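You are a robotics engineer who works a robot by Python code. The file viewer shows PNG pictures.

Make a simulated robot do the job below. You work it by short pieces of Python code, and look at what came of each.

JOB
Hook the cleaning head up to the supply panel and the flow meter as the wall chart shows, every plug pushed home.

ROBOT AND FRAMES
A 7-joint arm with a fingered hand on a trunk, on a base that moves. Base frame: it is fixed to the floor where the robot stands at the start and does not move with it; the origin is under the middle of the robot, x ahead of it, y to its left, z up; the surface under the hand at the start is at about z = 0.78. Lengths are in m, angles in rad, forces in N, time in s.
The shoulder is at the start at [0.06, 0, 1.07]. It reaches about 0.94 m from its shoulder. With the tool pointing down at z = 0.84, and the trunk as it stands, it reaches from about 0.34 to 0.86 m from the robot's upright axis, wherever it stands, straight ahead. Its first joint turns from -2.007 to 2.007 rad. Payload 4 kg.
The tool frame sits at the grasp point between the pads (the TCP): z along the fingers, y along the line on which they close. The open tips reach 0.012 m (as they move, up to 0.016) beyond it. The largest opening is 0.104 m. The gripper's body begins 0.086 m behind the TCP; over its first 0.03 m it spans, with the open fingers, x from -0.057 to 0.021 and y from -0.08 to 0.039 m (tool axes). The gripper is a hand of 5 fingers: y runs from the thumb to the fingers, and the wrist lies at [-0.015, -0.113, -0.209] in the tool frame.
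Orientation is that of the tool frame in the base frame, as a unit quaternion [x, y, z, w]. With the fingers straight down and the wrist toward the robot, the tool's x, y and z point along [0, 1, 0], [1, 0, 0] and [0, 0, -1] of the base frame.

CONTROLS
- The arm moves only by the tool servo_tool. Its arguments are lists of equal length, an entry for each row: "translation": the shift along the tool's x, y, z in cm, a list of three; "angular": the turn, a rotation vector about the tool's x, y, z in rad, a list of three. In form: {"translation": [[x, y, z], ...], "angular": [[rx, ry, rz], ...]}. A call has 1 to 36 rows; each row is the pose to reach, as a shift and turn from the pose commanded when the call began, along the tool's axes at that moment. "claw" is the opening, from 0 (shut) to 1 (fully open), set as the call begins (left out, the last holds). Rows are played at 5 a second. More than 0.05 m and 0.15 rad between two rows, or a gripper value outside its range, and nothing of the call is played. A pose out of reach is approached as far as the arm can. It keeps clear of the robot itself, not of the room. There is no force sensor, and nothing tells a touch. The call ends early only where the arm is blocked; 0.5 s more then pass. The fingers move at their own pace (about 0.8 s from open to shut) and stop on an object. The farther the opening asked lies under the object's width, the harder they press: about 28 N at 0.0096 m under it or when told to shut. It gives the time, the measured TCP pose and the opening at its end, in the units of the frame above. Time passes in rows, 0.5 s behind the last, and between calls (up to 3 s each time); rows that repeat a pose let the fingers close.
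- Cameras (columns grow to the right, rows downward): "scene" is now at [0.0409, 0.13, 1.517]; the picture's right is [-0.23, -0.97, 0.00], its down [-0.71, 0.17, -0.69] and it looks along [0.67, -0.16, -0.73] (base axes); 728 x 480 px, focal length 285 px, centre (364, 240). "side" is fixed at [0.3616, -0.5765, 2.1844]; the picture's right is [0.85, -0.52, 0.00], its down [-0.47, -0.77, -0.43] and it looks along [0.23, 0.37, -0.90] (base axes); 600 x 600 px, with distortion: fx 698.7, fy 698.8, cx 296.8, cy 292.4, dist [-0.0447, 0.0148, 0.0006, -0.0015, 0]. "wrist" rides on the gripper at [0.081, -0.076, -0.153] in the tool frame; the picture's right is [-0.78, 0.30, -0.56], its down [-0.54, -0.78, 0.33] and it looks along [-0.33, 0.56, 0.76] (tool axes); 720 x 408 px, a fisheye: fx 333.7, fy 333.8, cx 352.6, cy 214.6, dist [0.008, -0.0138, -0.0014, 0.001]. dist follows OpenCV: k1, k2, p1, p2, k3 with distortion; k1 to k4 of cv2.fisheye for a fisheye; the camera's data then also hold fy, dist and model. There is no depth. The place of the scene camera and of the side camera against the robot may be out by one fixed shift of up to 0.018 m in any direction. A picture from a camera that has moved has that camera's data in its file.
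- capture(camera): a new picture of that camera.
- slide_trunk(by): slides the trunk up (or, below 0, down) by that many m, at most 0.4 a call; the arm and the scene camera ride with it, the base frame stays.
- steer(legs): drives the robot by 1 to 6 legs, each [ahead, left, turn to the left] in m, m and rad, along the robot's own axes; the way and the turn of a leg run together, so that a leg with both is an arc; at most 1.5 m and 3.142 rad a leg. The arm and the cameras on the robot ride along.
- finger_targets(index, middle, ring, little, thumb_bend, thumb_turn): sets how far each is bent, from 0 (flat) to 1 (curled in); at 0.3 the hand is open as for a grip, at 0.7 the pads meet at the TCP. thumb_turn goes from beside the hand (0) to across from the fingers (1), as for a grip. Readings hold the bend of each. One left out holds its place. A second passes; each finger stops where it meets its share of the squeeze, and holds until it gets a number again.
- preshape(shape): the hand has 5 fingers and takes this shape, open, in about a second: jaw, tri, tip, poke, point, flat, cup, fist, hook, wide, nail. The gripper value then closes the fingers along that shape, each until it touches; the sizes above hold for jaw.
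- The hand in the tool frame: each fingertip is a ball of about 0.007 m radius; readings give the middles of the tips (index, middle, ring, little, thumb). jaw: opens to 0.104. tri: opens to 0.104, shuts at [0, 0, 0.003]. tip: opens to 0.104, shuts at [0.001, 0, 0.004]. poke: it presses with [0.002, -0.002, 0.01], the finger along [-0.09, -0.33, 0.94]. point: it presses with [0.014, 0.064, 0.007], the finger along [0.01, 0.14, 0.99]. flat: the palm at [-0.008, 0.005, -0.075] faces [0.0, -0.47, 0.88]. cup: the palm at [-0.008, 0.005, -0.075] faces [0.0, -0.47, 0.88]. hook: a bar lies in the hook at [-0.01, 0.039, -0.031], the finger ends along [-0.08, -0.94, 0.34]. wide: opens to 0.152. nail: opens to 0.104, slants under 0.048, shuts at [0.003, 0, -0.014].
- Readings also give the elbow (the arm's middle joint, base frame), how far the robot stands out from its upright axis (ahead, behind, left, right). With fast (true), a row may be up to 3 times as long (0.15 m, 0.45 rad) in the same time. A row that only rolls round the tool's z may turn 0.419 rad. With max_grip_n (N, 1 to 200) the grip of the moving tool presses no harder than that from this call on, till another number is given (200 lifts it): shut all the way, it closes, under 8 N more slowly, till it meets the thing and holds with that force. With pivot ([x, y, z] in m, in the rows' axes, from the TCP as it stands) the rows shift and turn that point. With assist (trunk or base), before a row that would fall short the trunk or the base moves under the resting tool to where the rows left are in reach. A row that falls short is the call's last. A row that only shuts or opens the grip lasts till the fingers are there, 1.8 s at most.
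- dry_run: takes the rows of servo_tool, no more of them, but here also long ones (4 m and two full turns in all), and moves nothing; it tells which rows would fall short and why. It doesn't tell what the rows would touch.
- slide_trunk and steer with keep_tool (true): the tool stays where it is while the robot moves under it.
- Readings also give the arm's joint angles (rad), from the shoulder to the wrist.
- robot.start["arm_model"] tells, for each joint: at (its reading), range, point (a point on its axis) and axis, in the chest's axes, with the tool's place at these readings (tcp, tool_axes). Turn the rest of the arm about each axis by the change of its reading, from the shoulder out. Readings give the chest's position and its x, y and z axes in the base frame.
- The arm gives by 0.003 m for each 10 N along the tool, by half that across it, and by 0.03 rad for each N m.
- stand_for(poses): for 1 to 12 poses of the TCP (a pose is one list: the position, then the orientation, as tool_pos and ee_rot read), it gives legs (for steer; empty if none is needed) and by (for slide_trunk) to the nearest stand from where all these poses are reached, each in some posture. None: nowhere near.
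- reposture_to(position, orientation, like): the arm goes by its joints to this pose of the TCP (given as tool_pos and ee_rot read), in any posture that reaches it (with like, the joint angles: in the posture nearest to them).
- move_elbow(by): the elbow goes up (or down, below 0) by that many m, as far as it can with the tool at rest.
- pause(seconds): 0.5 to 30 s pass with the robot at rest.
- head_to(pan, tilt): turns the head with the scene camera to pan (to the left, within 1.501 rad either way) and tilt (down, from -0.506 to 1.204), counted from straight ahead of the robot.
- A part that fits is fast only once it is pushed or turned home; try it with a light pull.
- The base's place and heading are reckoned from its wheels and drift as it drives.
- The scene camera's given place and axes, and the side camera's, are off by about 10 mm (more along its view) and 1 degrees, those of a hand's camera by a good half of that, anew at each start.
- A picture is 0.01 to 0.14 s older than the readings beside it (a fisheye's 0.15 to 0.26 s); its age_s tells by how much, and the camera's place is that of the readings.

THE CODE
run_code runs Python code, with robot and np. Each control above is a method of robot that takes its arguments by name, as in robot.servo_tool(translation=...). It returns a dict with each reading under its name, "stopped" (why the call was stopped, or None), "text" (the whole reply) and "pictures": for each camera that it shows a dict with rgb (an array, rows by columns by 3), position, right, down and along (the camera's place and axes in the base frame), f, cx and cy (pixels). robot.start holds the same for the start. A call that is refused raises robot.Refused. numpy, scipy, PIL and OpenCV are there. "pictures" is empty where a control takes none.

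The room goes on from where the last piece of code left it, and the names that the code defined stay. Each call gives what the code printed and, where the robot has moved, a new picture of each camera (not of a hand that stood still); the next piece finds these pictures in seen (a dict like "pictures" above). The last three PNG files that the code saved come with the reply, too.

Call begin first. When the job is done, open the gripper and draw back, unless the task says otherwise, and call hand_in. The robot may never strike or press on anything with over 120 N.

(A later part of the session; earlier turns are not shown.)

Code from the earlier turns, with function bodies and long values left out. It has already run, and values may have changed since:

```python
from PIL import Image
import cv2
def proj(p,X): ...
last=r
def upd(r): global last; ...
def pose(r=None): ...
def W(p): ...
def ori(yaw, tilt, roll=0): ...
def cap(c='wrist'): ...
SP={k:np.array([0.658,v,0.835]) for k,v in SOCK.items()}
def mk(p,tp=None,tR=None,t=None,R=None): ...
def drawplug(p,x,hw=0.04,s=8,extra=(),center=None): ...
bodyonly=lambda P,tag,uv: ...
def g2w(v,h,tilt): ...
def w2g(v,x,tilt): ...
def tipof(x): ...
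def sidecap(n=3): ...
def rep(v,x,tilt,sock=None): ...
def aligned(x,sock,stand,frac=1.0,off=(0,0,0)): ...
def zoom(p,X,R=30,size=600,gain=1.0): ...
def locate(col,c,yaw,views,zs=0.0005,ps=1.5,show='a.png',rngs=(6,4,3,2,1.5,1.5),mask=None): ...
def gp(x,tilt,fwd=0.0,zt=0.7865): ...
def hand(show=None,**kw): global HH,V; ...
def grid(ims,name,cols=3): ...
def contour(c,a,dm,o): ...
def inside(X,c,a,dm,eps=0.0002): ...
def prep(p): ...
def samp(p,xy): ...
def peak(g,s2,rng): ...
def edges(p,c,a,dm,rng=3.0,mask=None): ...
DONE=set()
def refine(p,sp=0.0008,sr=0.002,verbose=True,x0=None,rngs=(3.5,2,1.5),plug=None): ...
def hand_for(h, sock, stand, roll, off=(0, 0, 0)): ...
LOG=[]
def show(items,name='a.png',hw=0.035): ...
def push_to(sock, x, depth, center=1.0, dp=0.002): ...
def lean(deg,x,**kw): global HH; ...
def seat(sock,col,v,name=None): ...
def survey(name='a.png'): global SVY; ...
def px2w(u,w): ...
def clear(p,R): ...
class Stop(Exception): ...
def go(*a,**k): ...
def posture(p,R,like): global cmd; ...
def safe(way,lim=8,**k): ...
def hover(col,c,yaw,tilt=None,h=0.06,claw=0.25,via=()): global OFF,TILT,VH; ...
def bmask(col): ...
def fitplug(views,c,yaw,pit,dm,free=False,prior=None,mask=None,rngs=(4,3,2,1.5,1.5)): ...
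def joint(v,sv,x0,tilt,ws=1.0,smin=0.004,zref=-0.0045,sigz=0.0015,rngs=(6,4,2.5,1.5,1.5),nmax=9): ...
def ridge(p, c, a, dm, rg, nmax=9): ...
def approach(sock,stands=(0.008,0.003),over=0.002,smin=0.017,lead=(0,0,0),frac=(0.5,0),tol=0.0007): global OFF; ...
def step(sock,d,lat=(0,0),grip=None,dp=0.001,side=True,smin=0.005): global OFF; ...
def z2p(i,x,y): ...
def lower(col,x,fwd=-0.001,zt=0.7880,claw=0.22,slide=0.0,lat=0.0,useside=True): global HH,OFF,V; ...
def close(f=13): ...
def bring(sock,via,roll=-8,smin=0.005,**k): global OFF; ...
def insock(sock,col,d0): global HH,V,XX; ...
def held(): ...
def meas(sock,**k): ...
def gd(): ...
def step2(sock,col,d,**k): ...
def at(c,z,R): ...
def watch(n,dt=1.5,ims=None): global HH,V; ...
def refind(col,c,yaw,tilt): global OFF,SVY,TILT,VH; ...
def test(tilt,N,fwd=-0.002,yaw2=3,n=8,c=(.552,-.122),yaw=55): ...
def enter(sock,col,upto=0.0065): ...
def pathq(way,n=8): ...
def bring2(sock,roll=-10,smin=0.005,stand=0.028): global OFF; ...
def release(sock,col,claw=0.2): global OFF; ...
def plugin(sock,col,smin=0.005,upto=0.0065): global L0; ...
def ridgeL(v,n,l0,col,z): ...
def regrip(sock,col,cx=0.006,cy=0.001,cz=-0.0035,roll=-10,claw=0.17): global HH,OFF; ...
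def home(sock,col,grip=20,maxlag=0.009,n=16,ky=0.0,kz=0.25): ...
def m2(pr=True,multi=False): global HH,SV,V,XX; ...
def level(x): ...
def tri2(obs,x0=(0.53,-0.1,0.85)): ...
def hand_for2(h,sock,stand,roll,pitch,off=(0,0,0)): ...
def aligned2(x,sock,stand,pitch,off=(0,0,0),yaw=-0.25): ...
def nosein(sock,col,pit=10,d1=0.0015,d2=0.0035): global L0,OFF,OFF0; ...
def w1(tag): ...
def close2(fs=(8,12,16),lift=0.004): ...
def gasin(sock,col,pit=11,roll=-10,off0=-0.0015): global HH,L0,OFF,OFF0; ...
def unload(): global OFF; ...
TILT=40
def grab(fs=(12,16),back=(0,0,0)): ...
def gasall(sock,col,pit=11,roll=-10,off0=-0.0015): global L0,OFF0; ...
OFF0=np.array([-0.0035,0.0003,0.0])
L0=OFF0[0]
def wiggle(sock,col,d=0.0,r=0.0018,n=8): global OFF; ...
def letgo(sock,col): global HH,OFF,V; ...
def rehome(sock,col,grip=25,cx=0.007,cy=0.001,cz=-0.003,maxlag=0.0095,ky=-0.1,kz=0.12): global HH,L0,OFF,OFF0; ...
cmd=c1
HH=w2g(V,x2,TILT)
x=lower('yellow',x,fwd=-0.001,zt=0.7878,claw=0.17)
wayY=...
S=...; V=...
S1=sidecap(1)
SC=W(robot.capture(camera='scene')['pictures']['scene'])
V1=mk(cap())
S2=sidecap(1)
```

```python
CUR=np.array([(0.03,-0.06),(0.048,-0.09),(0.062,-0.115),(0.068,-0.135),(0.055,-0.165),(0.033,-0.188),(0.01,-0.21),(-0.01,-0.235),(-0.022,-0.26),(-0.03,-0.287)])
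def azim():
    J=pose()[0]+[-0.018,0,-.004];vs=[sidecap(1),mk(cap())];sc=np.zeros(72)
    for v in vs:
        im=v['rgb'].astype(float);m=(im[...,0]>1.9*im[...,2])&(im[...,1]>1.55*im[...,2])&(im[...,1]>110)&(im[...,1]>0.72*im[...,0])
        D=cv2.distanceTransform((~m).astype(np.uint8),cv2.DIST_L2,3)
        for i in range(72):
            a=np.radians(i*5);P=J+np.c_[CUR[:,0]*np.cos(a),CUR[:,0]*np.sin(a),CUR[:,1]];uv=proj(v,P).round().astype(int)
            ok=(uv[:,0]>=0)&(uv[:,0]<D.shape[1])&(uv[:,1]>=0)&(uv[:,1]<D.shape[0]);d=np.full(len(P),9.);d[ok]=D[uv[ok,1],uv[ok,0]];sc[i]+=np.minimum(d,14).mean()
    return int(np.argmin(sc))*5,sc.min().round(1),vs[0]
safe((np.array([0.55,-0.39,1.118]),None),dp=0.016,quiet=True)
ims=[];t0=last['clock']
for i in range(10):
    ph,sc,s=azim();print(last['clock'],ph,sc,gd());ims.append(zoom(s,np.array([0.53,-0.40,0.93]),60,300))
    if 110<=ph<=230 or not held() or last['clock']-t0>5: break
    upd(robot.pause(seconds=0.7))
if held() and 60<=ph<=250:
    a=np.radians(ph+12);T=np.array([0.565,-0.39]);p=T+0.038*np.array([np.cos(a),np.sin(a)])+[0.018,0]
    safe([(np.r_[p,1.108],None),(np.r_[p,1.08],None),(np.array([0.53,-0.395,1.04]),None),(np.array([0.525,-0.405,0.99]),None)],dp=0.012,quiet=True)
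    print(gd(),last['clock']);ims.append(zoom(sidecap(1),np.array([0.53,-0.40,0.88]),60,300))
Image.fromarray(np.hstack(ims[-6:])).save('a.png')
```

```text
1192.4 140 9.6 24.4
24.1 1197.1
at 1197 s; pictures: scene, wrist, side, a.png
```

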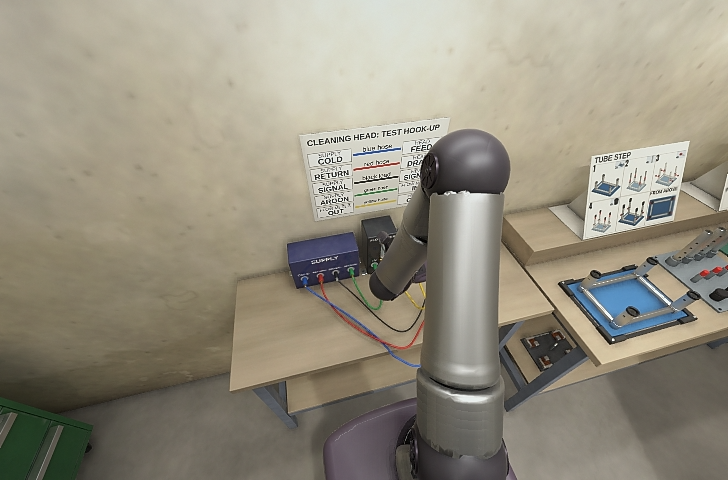

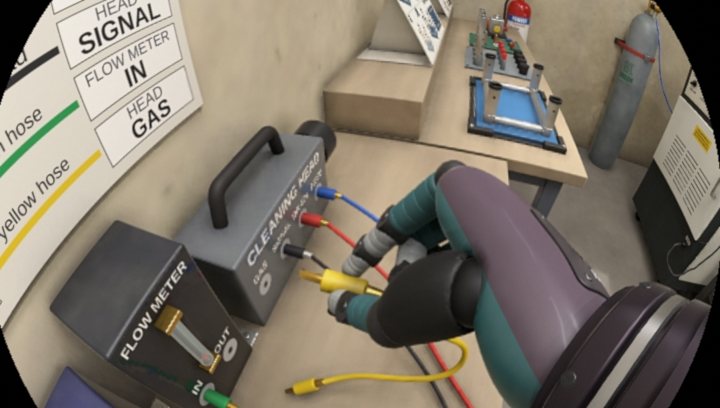

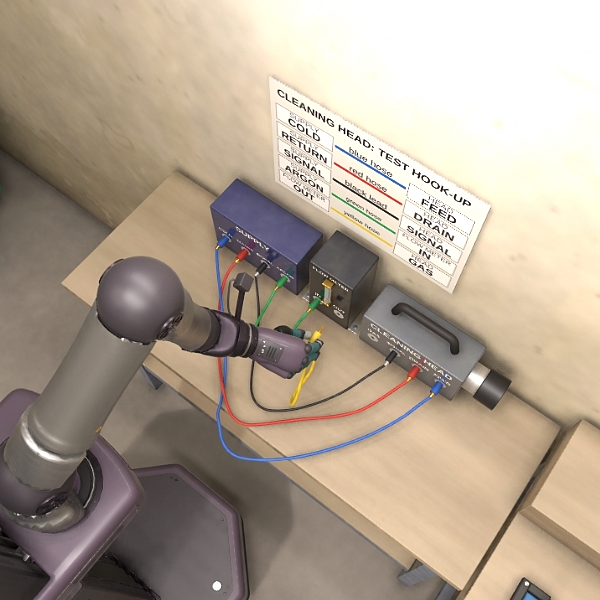

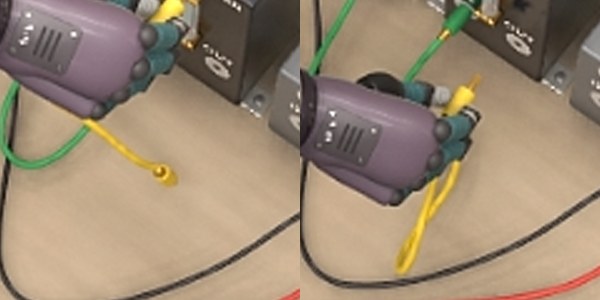

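```python
safe([(np.array([0.545,-0.435,0.90]),ori(0,40,-5)),(np.array([0.572,-0.45,0.825]),ori(0,40)),(np.array([0.578,-0.45,0.80]),ori(0,40))],dp=0.014,quiet=True,lim=5);print(gd())
go((np.array([0.578,-0.45,0.793]),None),dp=0.004,hold=1,quiet=True);print(gd(),pose()[0])
go((cmd[0],None),claw=0.2,max_grip_n=200,hold=3,quiet=True)
go((cmd[0]+[-.01,0,.05],None),dp=0.015,quiet=True)
way=[(np.array([.50,-.55,.97]),ori(10,38,-5)),(np.array([.42,-.70,.96]),ori(10,35,-10))]
pathq(way)
safe(way,dp=0.04,hold=1)
survey('c.png')
```

```text
23.0
23.7 [ 0.58   -0.4496  0.7928]
  q [ 0.58  0.77 -0.    2.1   0.2  -0.7   0.78] err 0.0
  q [ 1.    0.86 -0.    1.94 -0.25 -0.67  0.84] err 0.0
  min|q6| 0.67 maxstep 0.16
at [ 0.4216 -0.701   0.9591] err mm [ 1.6 -1.  -0.9] deg [ 0.29 -0.04 -0.1 ] gap 0.0235 q [1.037, 0.867, 0.052, 1.934, -0.23, -0.66, 0.785]
at 1208 s; pictures: scene, wrist, side, c.png
```

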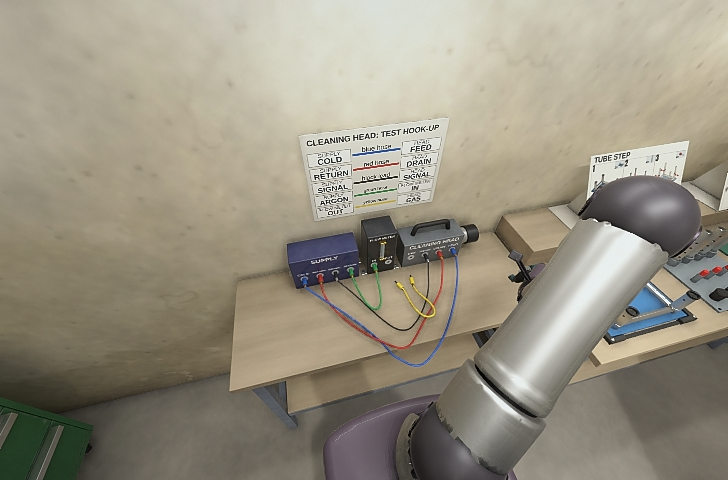

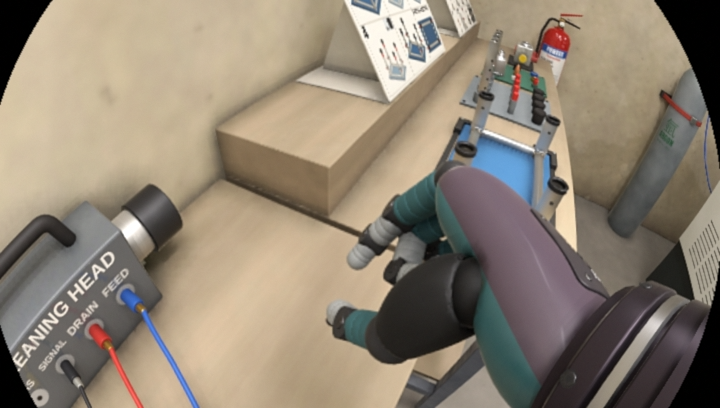

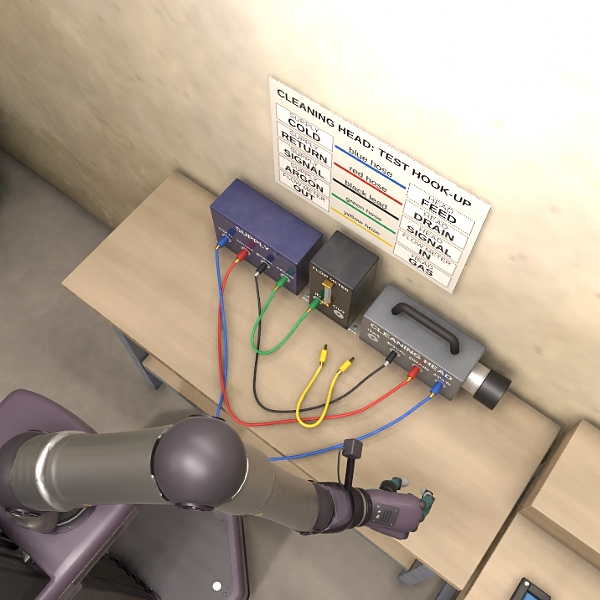

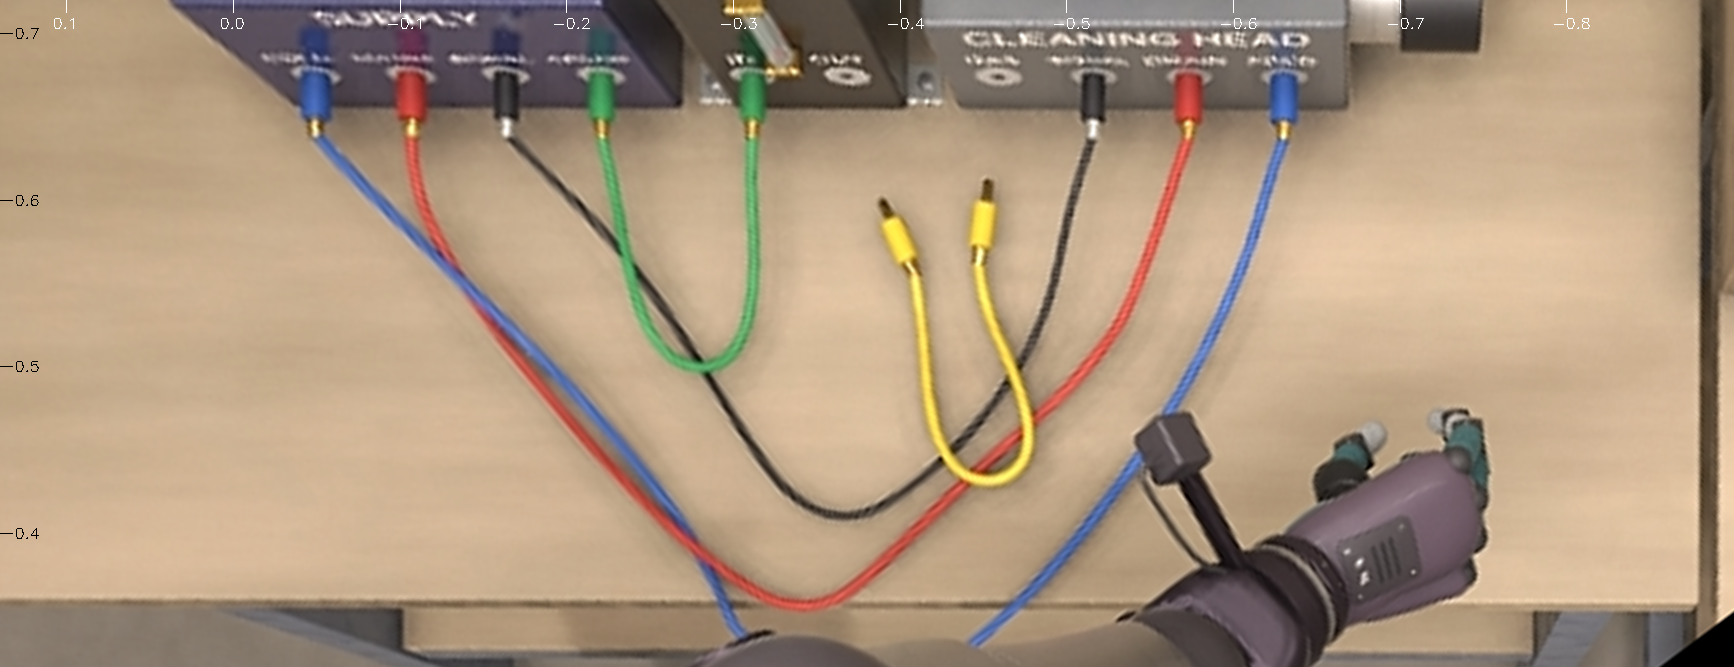

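```python
x=hover('yellow',(0.586,-0.450),-7,tilt=40,via=[(np.array([.50,-.55,.97]),ori(5,38,-5))],claw=0.18)
x=lower('yellow',x,fwd=-0.003,zt=0.7880,claw=0.17)
print(cmd[0],pose()[0])
Image.fromarray(np.hstack([zoom(V,V['ep']+[0,0,-.003],70,600,gain=1.1),zoom(sidecap(),V['ep'],35,600)])).save('a.png')
h=HH.copy();h[1:5]=(0,-.005,0,0)
for s_ in ('GAS','OUT'):
    for st in (0.011,-0.018): print(s_,clear(*hand_for2(h,s_,st,-10,0)))
pathq([hand_for2(h,'GAS',0.011,-10,5),hand_for2(h,'GAS',-0.015,-10,0)])
```

```text
clear [111.  89. 121.  99.  98. 170.  80.  71.] [ 63.  29.  62.  39.  38. 112.  20.  11.]
at [ 0.5599 -0.4463  0.8495] err mm [1.  0.8 0.3] deg [ 0.26 -0.15  0.34] gap 0.02 q [0.311, 1.162, 0.188, 1.843, 0.89, -0.939, 0.677]
refine ['OUT', 'GAS', 'HSIG', 'DRAIN', 'FEED'] [ 1.1  0.1 -0.9  1.2  0.3  1.6] med 0.13
plug [ 0.5838 -0.4498  0.7881 -7.9257 -2.1279] res 0.19 115
refine ['OUT', 'GAS', 'HSIG', 'DRAIN', 'FEED'] [ 1.8  0.7 -0.8  2.6  0.6  3.4] med 0.13
tips [[3.5, -16.2, -2.6], [1.3, 15.9, -1.6]] gap 0.0196 [0.63, 0.93, 0.95, 0.96, 0.63, 1.0]
plug [ 0.5838 -0.4498  0.7883 -7.6694 -1.4544] res 0.19 124
at [ 0.5787 -0.4495  0.7922] err mm [2.  0.8 0.7] deg [ 0.18  0.02 -0.01] gap 0.0197 q [0.29, 1.333, 0.175, 1.669, 0.892, -0.937, 0.679]
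refine ['OUT', 'GAS', 'HSIG', 'DRAIN', 'FEED'] [1.3 0.1 0.1 3.8 0.3 0.2] med 0.12
tips [[4.1, -15.2, -2.6], [2.2, 14.8, -1.2]] gap 0.0181 [0.64, 0.93, 0.95, 0.96, 0.63, 1.0]
plug [ 0.5842 -0.452   0.7868 -7.3616 -0.7621] res 0.19 63
in grip frame [ 6.4 -1.  -4.8] [ 0.3 -0.7] tcp [ 0.578  -0.4502  0.7916]
[ 0.5767 -0.4503  0.7915] [ 0.5786 -0.4495  0.7919]
GAS [ 63.  59.  83.  67.  82. 129.  51.  44.]
GAS [ 39.  31.  57.  38.  53. 100.  22.  15.]
OUT [ 72.  45.  71.  62.  68. 141.  51.  35.]
OUT [ 48.  16.  43.  38.  39. 120.  23.  12.]
  q [ 0.15  1.3  -0.    1.67  0.82 -0.98  0.75] err 0.0
  q [ 0.14  1.28  0.    1.58  0.95 -0.86  0.55] err 0.0
  min|q6| 0.86 maxstep 0.14
at 1217 s; pictures: scene, wrist, side, a.png
```

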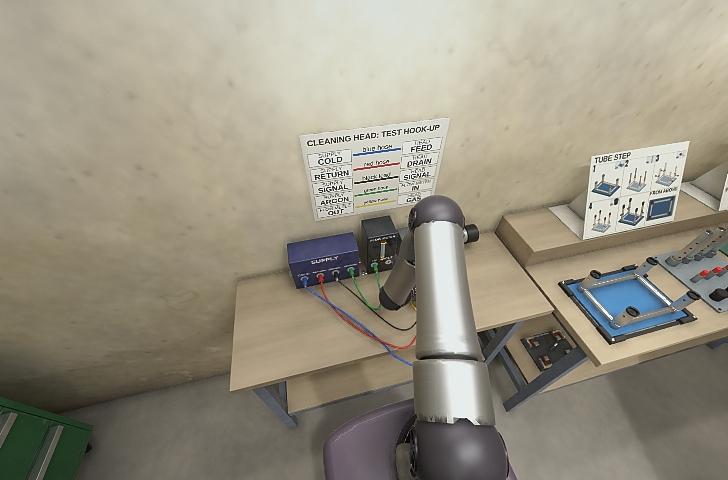

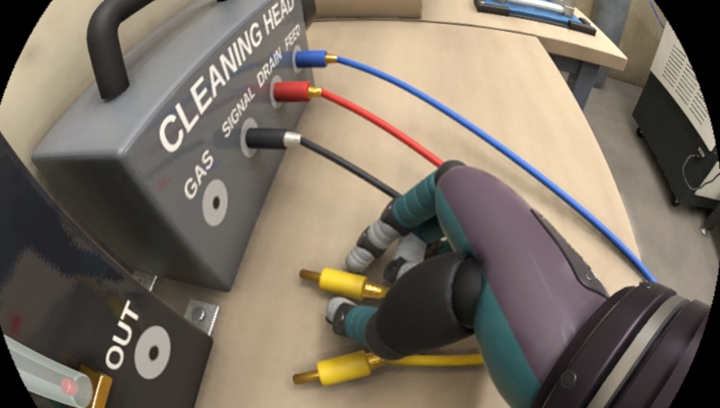

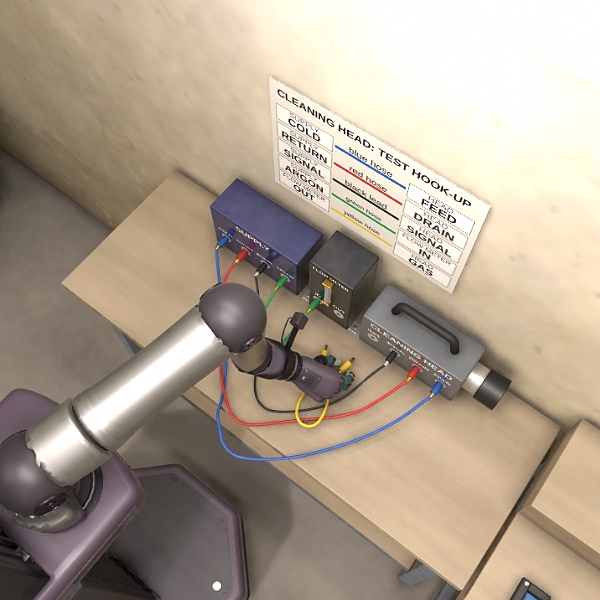

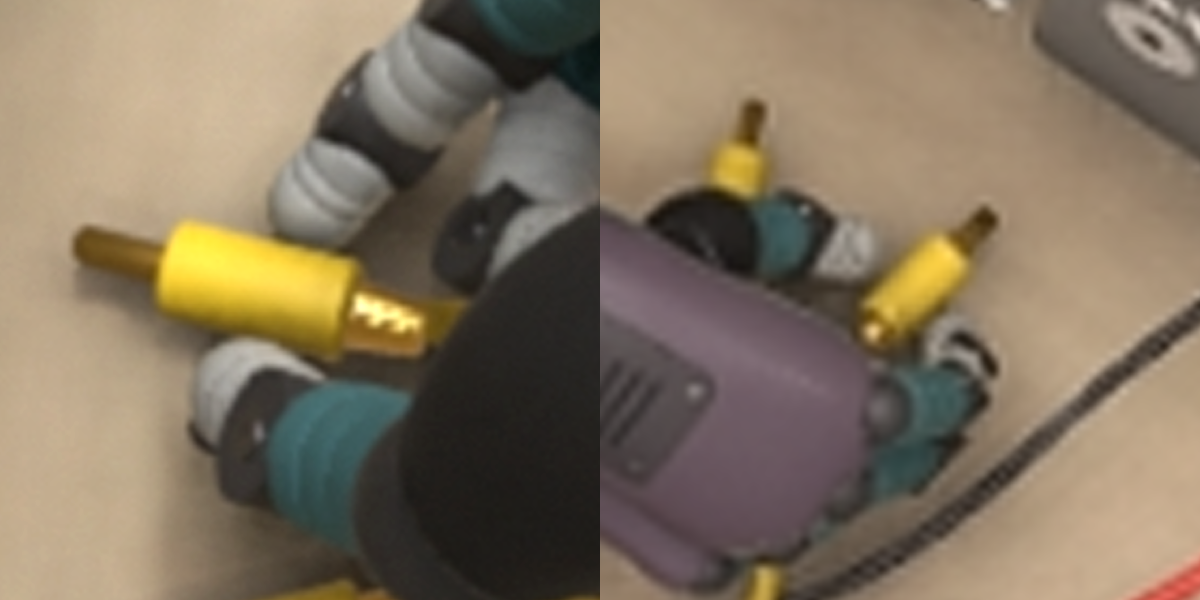

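```python
def gasall(sock,col,pit=11,roll=-10,off0=-0.0015):
    global OFF0,L0
    n0=len(LOG)
    ok=gasin(sock,col,pit,roll,off0)
    if ok:
        for i in range(2):
            if (tipof(XX)-SP[sock])[0]>0.006: break
            cy=(XX[:3]-SP[sock])[1]
            step2(sock,col,0.002,lat=(-np.clip(cy,-.0012,.0012),0.0003),dp=0.002)
        ok=(tipof(XX)-SP[sock])[0]>0.004
    if ok:
        et=TILT-HH[4];print('eff tilt',et)
        if et<32: lean(35-et,XX)
        OFF0[0]=L0=min(OFF0[0]+0.0005,-0.001)
        ok=home(sock,col,grip=25,maxlag=0.0075,ky=-0.12,kz=0.12);print(ok,gd(),last['clock'])
    show([e for e in LOG[n0:] if e[2] is not None][-2:],hw=.028)
    Image.fromarray(np.hstack([drawplug(V,XX,hw=.04),zoom(sidecap(),SP[sock],22)])).save('b.png')
    return ok
go((cmd[0]+[0,-.0006,-.0004],None),quiet=True,hold=0)
if grab(): ok=gasall('GAS','yellow',pit=4,off0=-0.001)
```

```text
tips [[3.8, -9.4, -3.3], [3.1, 13.6, -2.2]] gap 0.0004 [0.65, 0.99, 1.0, 1.0, 0.69, 1.0]
tips [[3.8, -9.4, -3.3], [3.1, 13.6, -2.2]] gap 0.0019 [0.66, 1.0, 1.0, 1.0, 0.68, 1.0]
tips [[3.8, -9.4, -3.3], [3.1, 13.6, -2.2]] gap 0.0019 [0.66, 1.0, 1.0, 1.0, 0.68, 1.0]
refine ['OUT', 'GAS', 'HSIG', 'DRAIN', 'FEED'] [ 1.4  1.  -0.7  1.8  0.   2.8] med 0.15
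wrist:c(grip) [ 6.   2.7 -4.5] yaw,pit(grip) [ 0.2 -1.8] | W yaw,pit [-0.   3.2] tip-sock [-8.9  3.7 -1.6]
both: c(grip) [ 5.7  3.  -3.8] yaw,pit(grip) [ 0.4 -1.4] | W yaw,pit [0.3 3.5] tip-sock [-9.3  4.2 -0.8]
1223.7 23.0
refine ['OUT', 'GAS', 'HSIG', 'DRAIN', 'FEED'] [ 1.4  0.7 -0.5  3.1  0.   3.8] med 0.13
wrist:c(grip) [ 6.2  2.2 -5.4] yaw,pit(grip) [ 0.6 -1.2] | W yaw,pit [0.  3.2] tip-sock [-2.5 -1.2 -1. ]
both: c(grip) [ 5.9  2.7 -4.5] yaw,pit(grip) [ 0.6 -1.1] | W yaw,pit [-0.   3.3] tip-sock [-2.8 -0.6 -0.2]
tips [[4.2, -6.9, -3.4], [3.6, 12.9, -2.7]] gap 0.0008 [0.66, 1.0, 1.0, 1.0, 0.68, 1.0]
1227.3 depth 4.0 c-axis [-0.1  0.2] ang [-0.2 -0.1] lag [-2.  -0.9  0.1] grip c [ 4.9  3.3 -4.4] [ 0.7 -1.1]
depth 6.7 c-axis [-0.4  0. ] ang [0.6 0.1] lag [-0.  -0.2 -0.1] grip c [ 4.9  3.  -5.2] tips [[4.2, -6.9, -3.4], [3.6, 12.9, -2.7]]
eff tilt 40.67651914642331
depth 7.4 c-axis [-0.4  0.3] ang [ 0.5 -0.3] lag [-1.4  0.5  0.1] grip c [ 5.   3.  -5.6] tips [[4.2, -6.9, -3.4], [3.6, 12.9, -2.7]]
depth 7.9 c-axis [-0.5  0.5] ang [ 1.  -0.8] lag [-2.3  0.3  0. ] grip c [ 4.5  3.  -5.7] tips [[4.2, -6.9, -3.4], [1.4, 12.7, -2.3]]
depth 8.4 c-axis [-0.4  0.4] ang [ 0.6 -0.6] lag [-4.   0.9  0.1] grip c [ 4.6  2.7 -6. ] tips [[4.2, -6.9, -3.4], [2.3, 12.8, -1.5]]
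depth 9.8 c-axis [-0.5  0.2] ang [ 1.2 -0.2] lag [-4.6  0.5  0.2] grip c [ 4.7  2.6 -6.4] tips [[4.2, -6.9, -3.4], [2.3, 12.8, -1.5]]
depth 10.2 c-axis [-0.6  0. ] ang [1.4 0.3] lag [-6.   0.6  0.4] grip c [ 4.4  2.2 -6.9] tips [[4.2, -6.9, -3.4], [2.3, 12.8, -1.5]]
depth 14.0 c-axis [-0.3  0.1] ang [ 0.7 -0.2] lag [-4.3  0.6  0.7] grip c [ 4.6  2.2 -7.2] tips [[4.2, -6.9, -3.4], [2.3, 12.8, -1.5]]
depth 14.3 c-axis [-0.3  0.2] ang [ 0.4 -0.1] lag [-5.2  0.5  0.2] grip c [ 4.6  2.1 -7.3] tips [[4.2, -6.9, -3.4], [2.3, 12.8, -1.5]]
depth 14.4 c-axis [-0.3  0.2] ang [ 0.4 -0.1] lag [-6.3  0.4  0.4] grip c [ 4.5  1.9 -7.6] tips [[4.2, -6.9, -3.4], [2.3, 12.8, -1.5]]
depth 14.5 c-axis [-0.2  0.1] ang [0.4 0. ] lag [-7.2  0.5  0.5] grip c [ 4.4  1.7 -7.9] tips [[4.2, -6.9, -3.4], [2.3, 12.8, -1.5]]
HOME
True 19.9 1236.1
at 1236 s; pictures: scene, wrist, side, a.png, b.png
```

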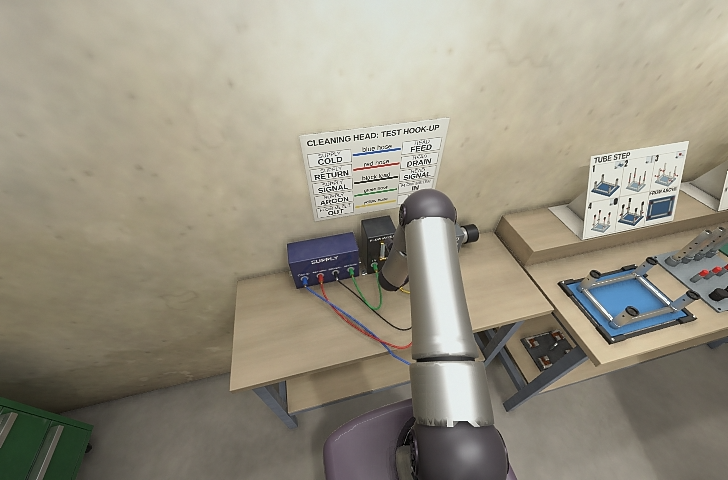

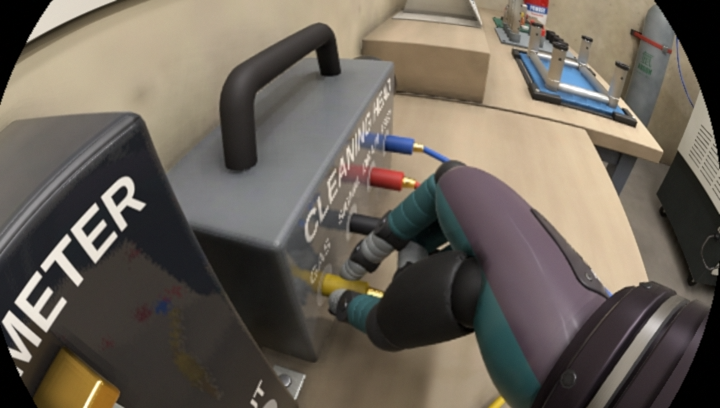

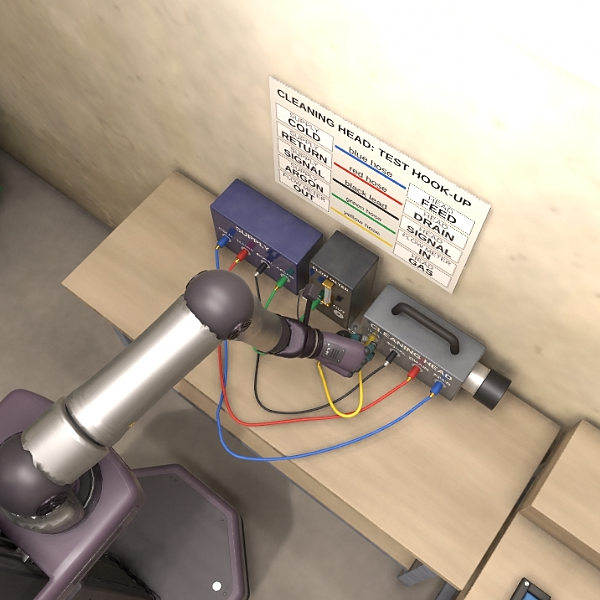

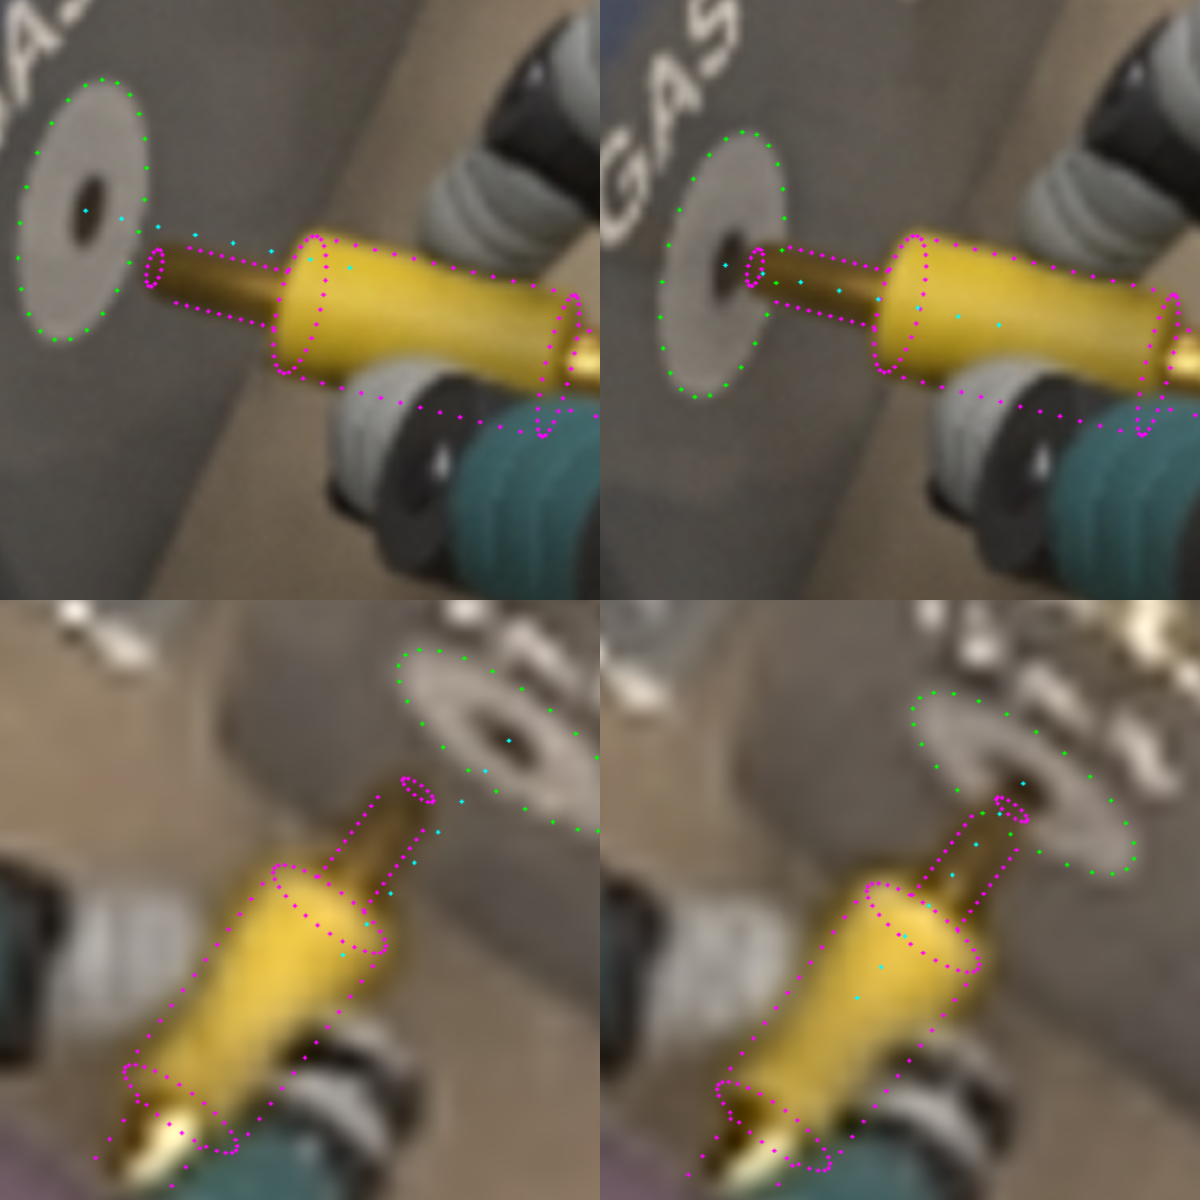

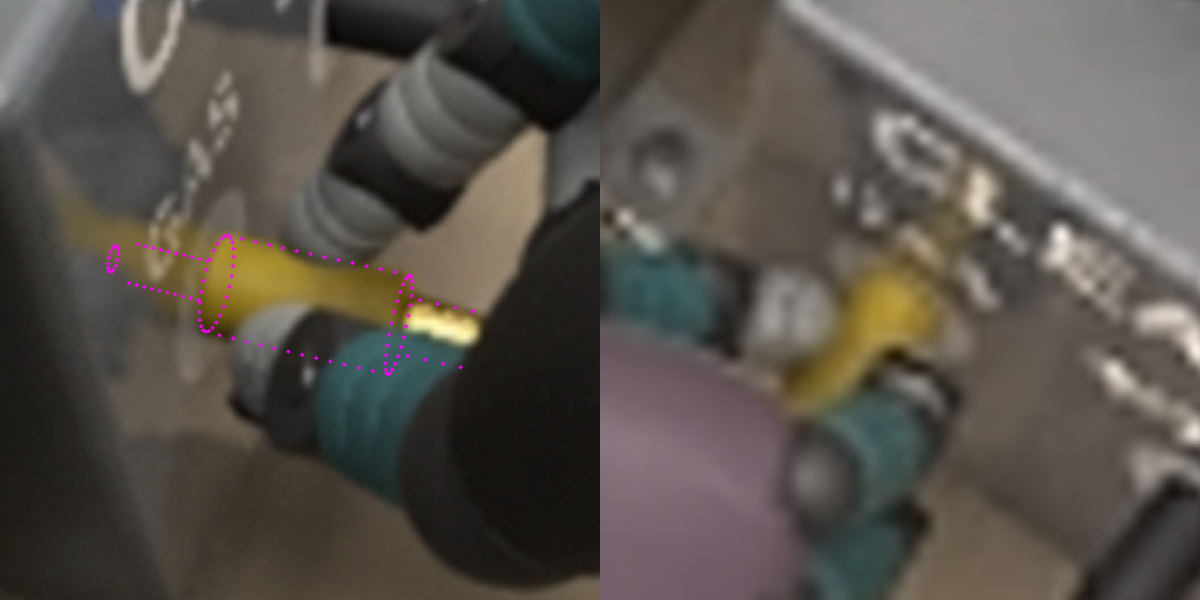

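```python
L0=0.001
try: release('GAS','yellow')
except Stop as e:
    print(e);go((cmd[0],None),claw=0.2,max_grip_n=200,hold=3,quiet=True);go((cmd[0]+[-.025,0,.025],None),dp=0.01,quiet=True);DONE.add('GAS')
safe([(cmd[0]+[-.03,0,.05],None),(np.array([.50,-.55,.97]),ori(10,38,-5)),(np.array([.42,-.70,.96]),ori(10,35,-10))],dp=0.04,hold=1)
survey('c.png')
```

```text
depth 12.9 c-axis [-1.1  0.4] ang [ 3.8 -1. ] lag [ 2.3 -0.3  3.8] grip c [  3.6   2.  -11. ] tips [[4.4, -3.6, -1.4], [5.7, 7.5, 2.6]]
plug lost
at [ 0.4216 -0.6995  0.9573] err mm [ 1.6  0.5 -2.7] deg [ 0.15 -0.4   0.28] gap 0.0205 q [0.995, 0.871, 0.003, 1.934, -0.253, -0.674, 0.836]
at 1245 s; pictures: scene, wrist, side, c.png
```

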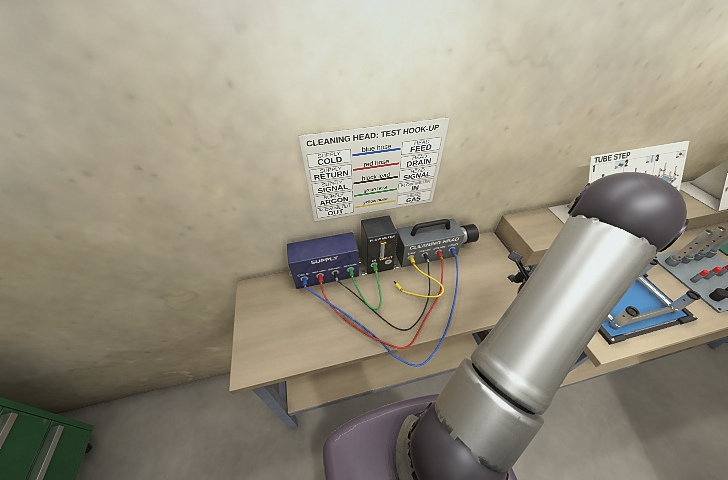

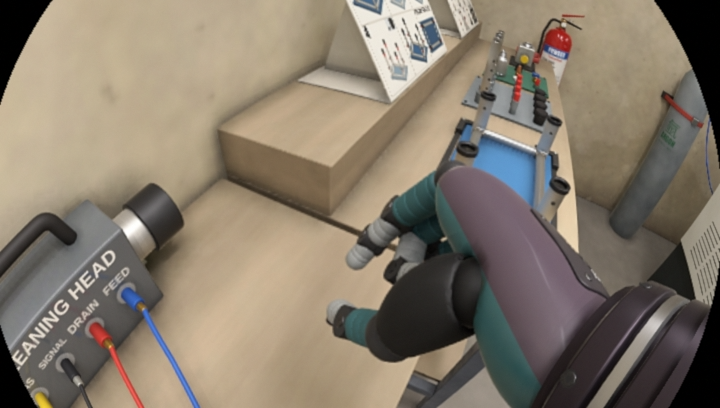

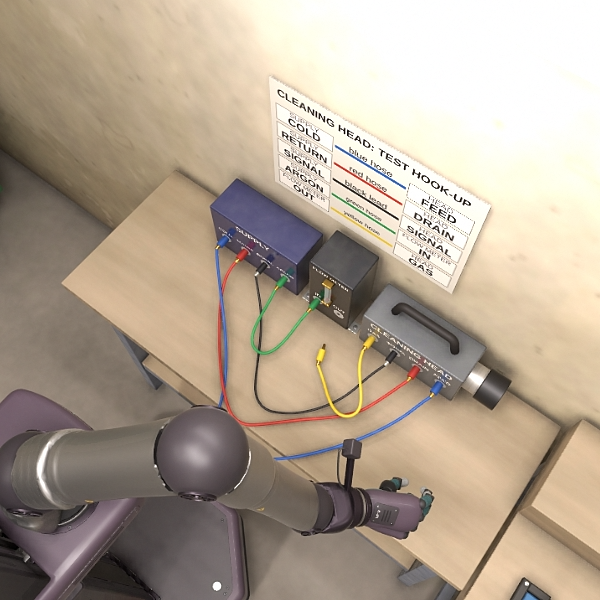

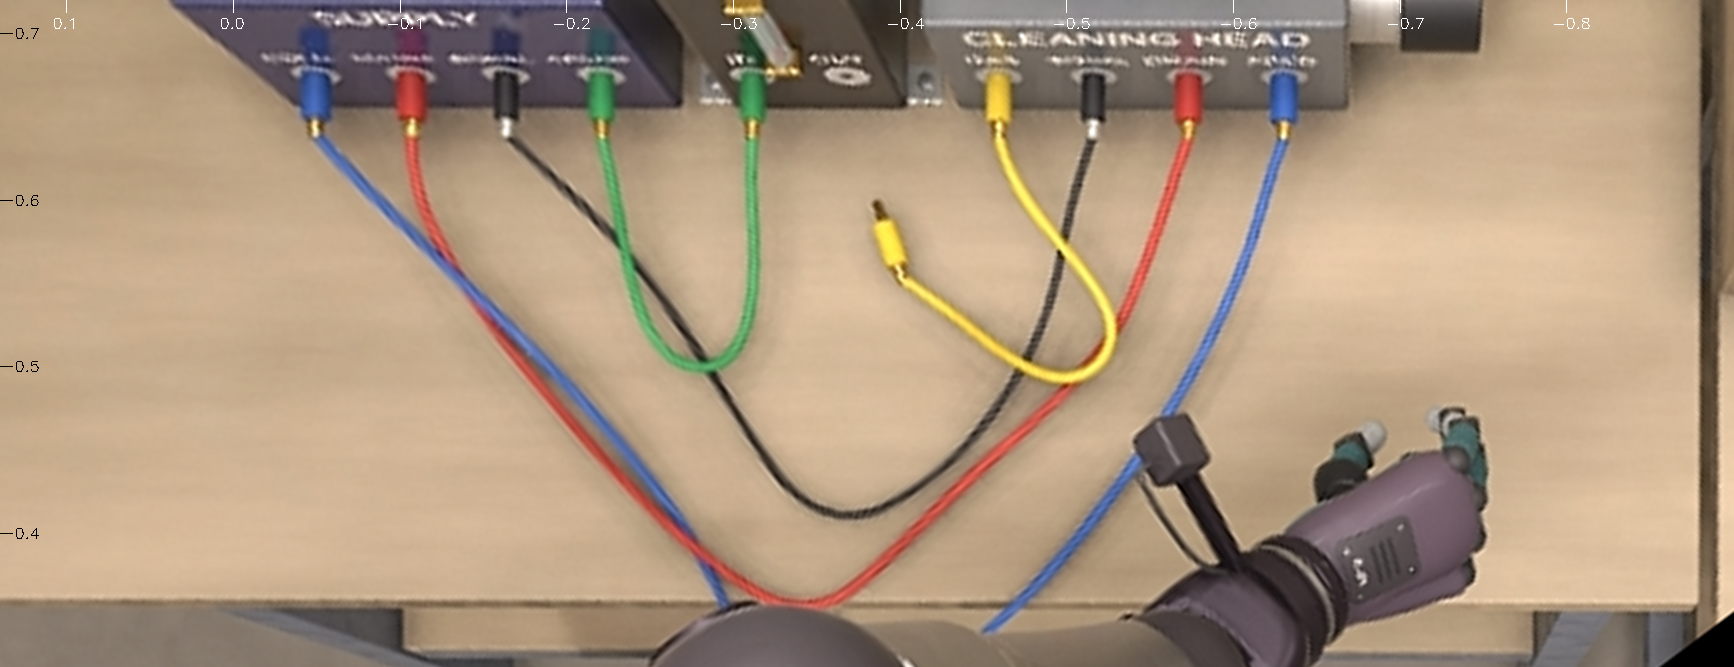

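```python
x=hover('yellow',(0.573,-0.394),18,tilt=40,via=[(np.array([.50,-.55,.97]),ori(10,38,-5))],claw=0.18)
x=lower('yellow',x,fwd=-0.003,zt=0.7878,claw=0.17)
print(cmd[0],pose()[0])
Image.fromarray(np.hstack([zoom(V,V['ep']+[0,0,-.003],70,600,gain=1.1),zoom(sidecap(),V['ep'],35,600)])).save('a.png')
h=HH.copy();h[1:5]=(0,-.005,0,0)
pathq([hand_for2(h,'OUT',0.011,-10,7),hand_for2(h,'OUT',-0.015,-10,0)])
```

```text
clear [151.  89. 122.  99.  98. 172.  80.  71.] [110.  29.  62.  39.  38. 112.  20.  11.]
at [ 0.5486 -0.4018  0.8473] err mm [ 1.3  1.1 -1.9] deg [ 0.1  -0.35  0.02] gap 0.0187 q [0.401, 1.155, 0.173, 1.986, 0.319, -0.953, 0.763]
refine ['ARGON', 'IN', 'OUT', 'GAS', 'HSIG', 'DRAIN', 'FEED'] [ 1.4  0.6 -0.8  1.3 -0.5  0.5] med 0.13
plug [ 0.5727 -0.3947  0.7883 18.3224 -2.4101] res 0.17 113
refine ['ARGON', 'IN', 'OUT', 'GAS', 'HSIG', 'DRAIN', 'FEED'] [ 1.4  0.5 -0.7  1.4 -1.   3.8] med 0.13
tips [[3.6, -15.7, -3.2], [2.2, 16.8, -2.1]] gap 0.0168 [0.63, 0.93, 0.95, 0.96, 0.63, 1.0]
plug [ 0.5729 -0.3948  0.7882 18.7405 -1.7045] res 0.19 123
at [ 0.5672 -0.3962  0.7928] err mm [0.6 1.3 1.6] deg [ 0.07 -0.25  0.44] gap 0.0168 q [0.379, 1.325, 0.164, 1.824, 0.297, -0.958, 0.763]
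refine ['ARGON', 'IN', 'OUT', 'GAS', 'HSIG', 'DRAIN', 'FEED'] [ 1.1  0.3  0.9  2.4 -2.2  5.2] med 0.11
tips [[3.5, -14.6, -2.3], [2.3, 17.1, -1.6]] gap 0.0174 [0.63, 0.93, 0.95, 0.96, 0.63, 1.0]
plug [ 0.5734 -0.3952  0.7869 18.9626 -0.4154] res 0.19 64
in grip frame [ 6.   0.1 -5.2] [-0.1 -0.6] tcp [ 0.5677 -0.3972  0.7921]
[ 0.5666 -0.3975  0.7912] [ 0.5673 -0.3963  0.7927]
  q [-0.07  1.31  0.    1.68  1.02 -1.04  0.78] err 0.0
  q [-0.06  1.27  0.    1.59  1.16 -0.92  0.52] err 0.0
  min|q6| 0.92 maxstep 0.17
at 1252 s; pictures: scene, wrist, side, a.png
```

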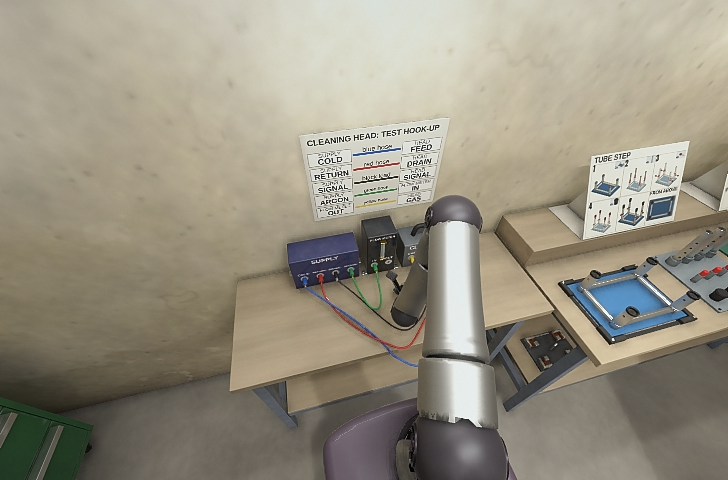

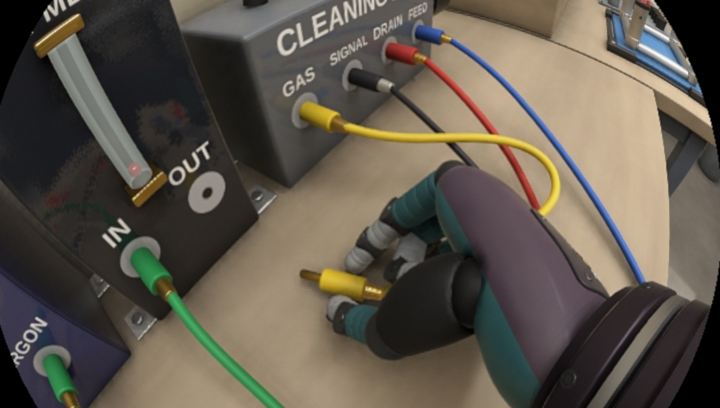

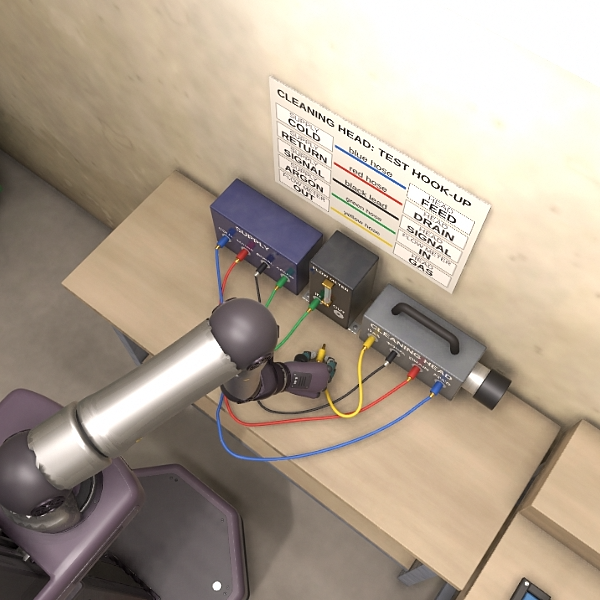

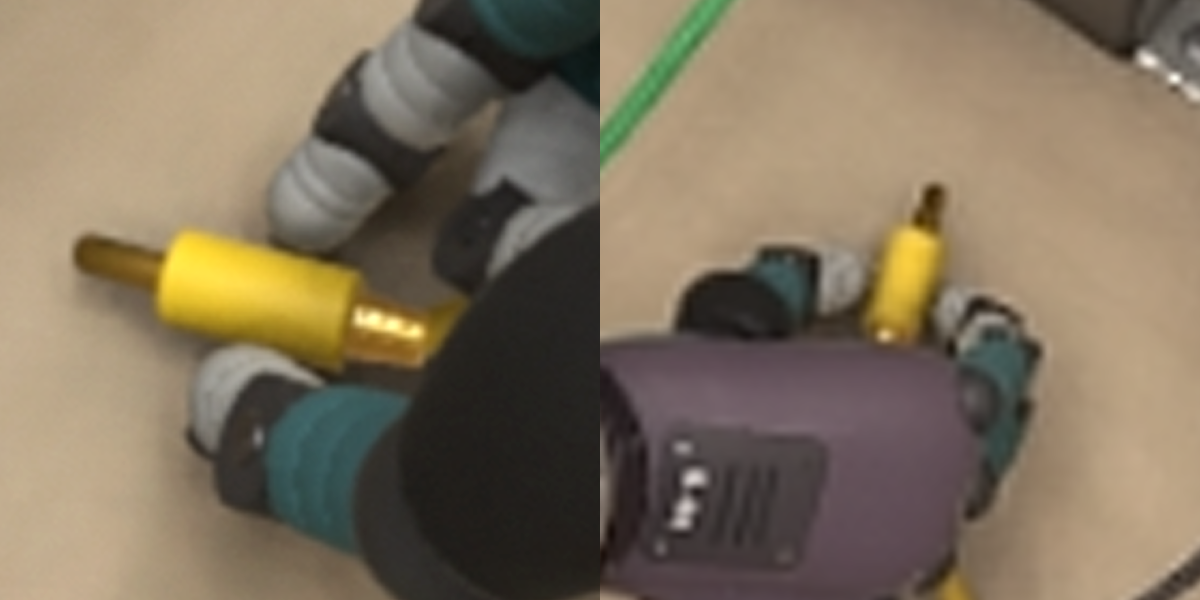

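```python
go((cmd[0]+[0,0,.0006],None),quiet=True,hold=0)
if grab(): ok=gasall('OUT','yellow',pit=6,off0=0.001)
```

```text
tips [[3.4, -13.3, -1.6], [1.9, 11.8, -0.4]] gap 0.0134 [0.65, 0.99, 1.0, 1.0, 0.66, 1.0]
tips [[3.9, -11.8, -2.2], [2.7, 11.8, -1.1]] gap 0.0103 [0.66, 1.0, 1.0, 1.0, 0.67, 1.0]
tips [[3.9, -11.8, -2.2], [3.6, 11.3, -1.4]] gap 0.0102 [0.66, 1.0, 1.0, 1.0, 0.67, 1.0]
refine ['IN', 'OUT', 'GAS', 'HSIG', 'DRAIN', 'FEED'] [-0.4 -0.3 -2.3  2.9  0.5  8.3] med 0.14
wrist:c(grip) [ 5.7  0.8 -2.6] yaw,pit(grip) [ 0.7 -3. ] | W yaw,pit [0.5 3.9] tip-sock [-12.8   1.1  -1.6]
both: c(grip) [ 5.6  1.  -2. ] yaw,pit(grip) [ 0.6 -3.4] | W yaw,pit [0.4 3.5] tip-sock [-13.1   1.4  -1.2]
1259.6 23.1
refine ['IN', 'OUT', 'GAS', 'HSIG', 'DRAIN', 'FEED'] [ 0.1  0.4 -0.7  3.1 -0.1  2.9] med 0.14
wrist:c(grip) [ 6.7  0.1 -3.9] yaw,pit(grip) [5.2 7.5] | W yaw,pit [ 6.1 15. ] tip-sock [-2.2  2.4  4.7]
both: c(grip) [ 7.2 -0.5 -5.5] yaw,pit(grip) [4.6 6.1] | W yaw,pit [ 5.2 13.6] tip-sock [-1.3  1.1  2.8]
refine ['IN', 'OUT', 'GAS', 'HSIG', 'DRAIN', 'FEED'] [ 1.5  0.6  0.1  4.2 -0.3  2.8] med 0.14
wrist:c(grip) [ 7.   1.1 -2. ] yaw,pit(grip) [ 7.6 13. ] | W yaw,pit [ 9.6 19.9] tip-sock [-3.4  4.2  6.8]
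both: c(grip) [ 7.2 -0.2 -4.6] yaw,pit(grip) [ 9.8 17.2] | W yaw,pit [12.7 23.6] tip-sock [-3.8  3.8  6.1]
refine ['IN', 'OUT', 'GAS', 'HSIG', 'DRAIN', 'FEED'] [ 1.3  1.  -0.   3.8 -0.4  2. ] med 0.15
wrist:c(grip) [ 6.9  1.3 -1.4] yaw,pit(grip) [ 7.6 13.1] | W yaw,pit [ 9.5 20. ] tip-sock [-2.9  1.1  1.1]
both: c(grip) [ 7.4  0.8 -2.6] yaw,pit(grip) [ 7.4 12.8] | W yaw,pit [ 9.3 19.8] tip-sock [-2.2  0.3 -0.1]
tips [[2.7, -11.4, -1.2], [2.9, 9.7, -0.5]] gap 0.0117 [0.67, 1.0, 1.0, 1.0, 0.67, 1.0]
1265.2 depth 2.7 c-axis [-0.8 -0.1] ang [1.  0.7] lag [-2.  -0.9  0.1] grip c [ 5.5  0.4 -3.7] [ 8.5 13.7]
at 1266 s; pictures: scene, wrist, side, a.png, b.png
```

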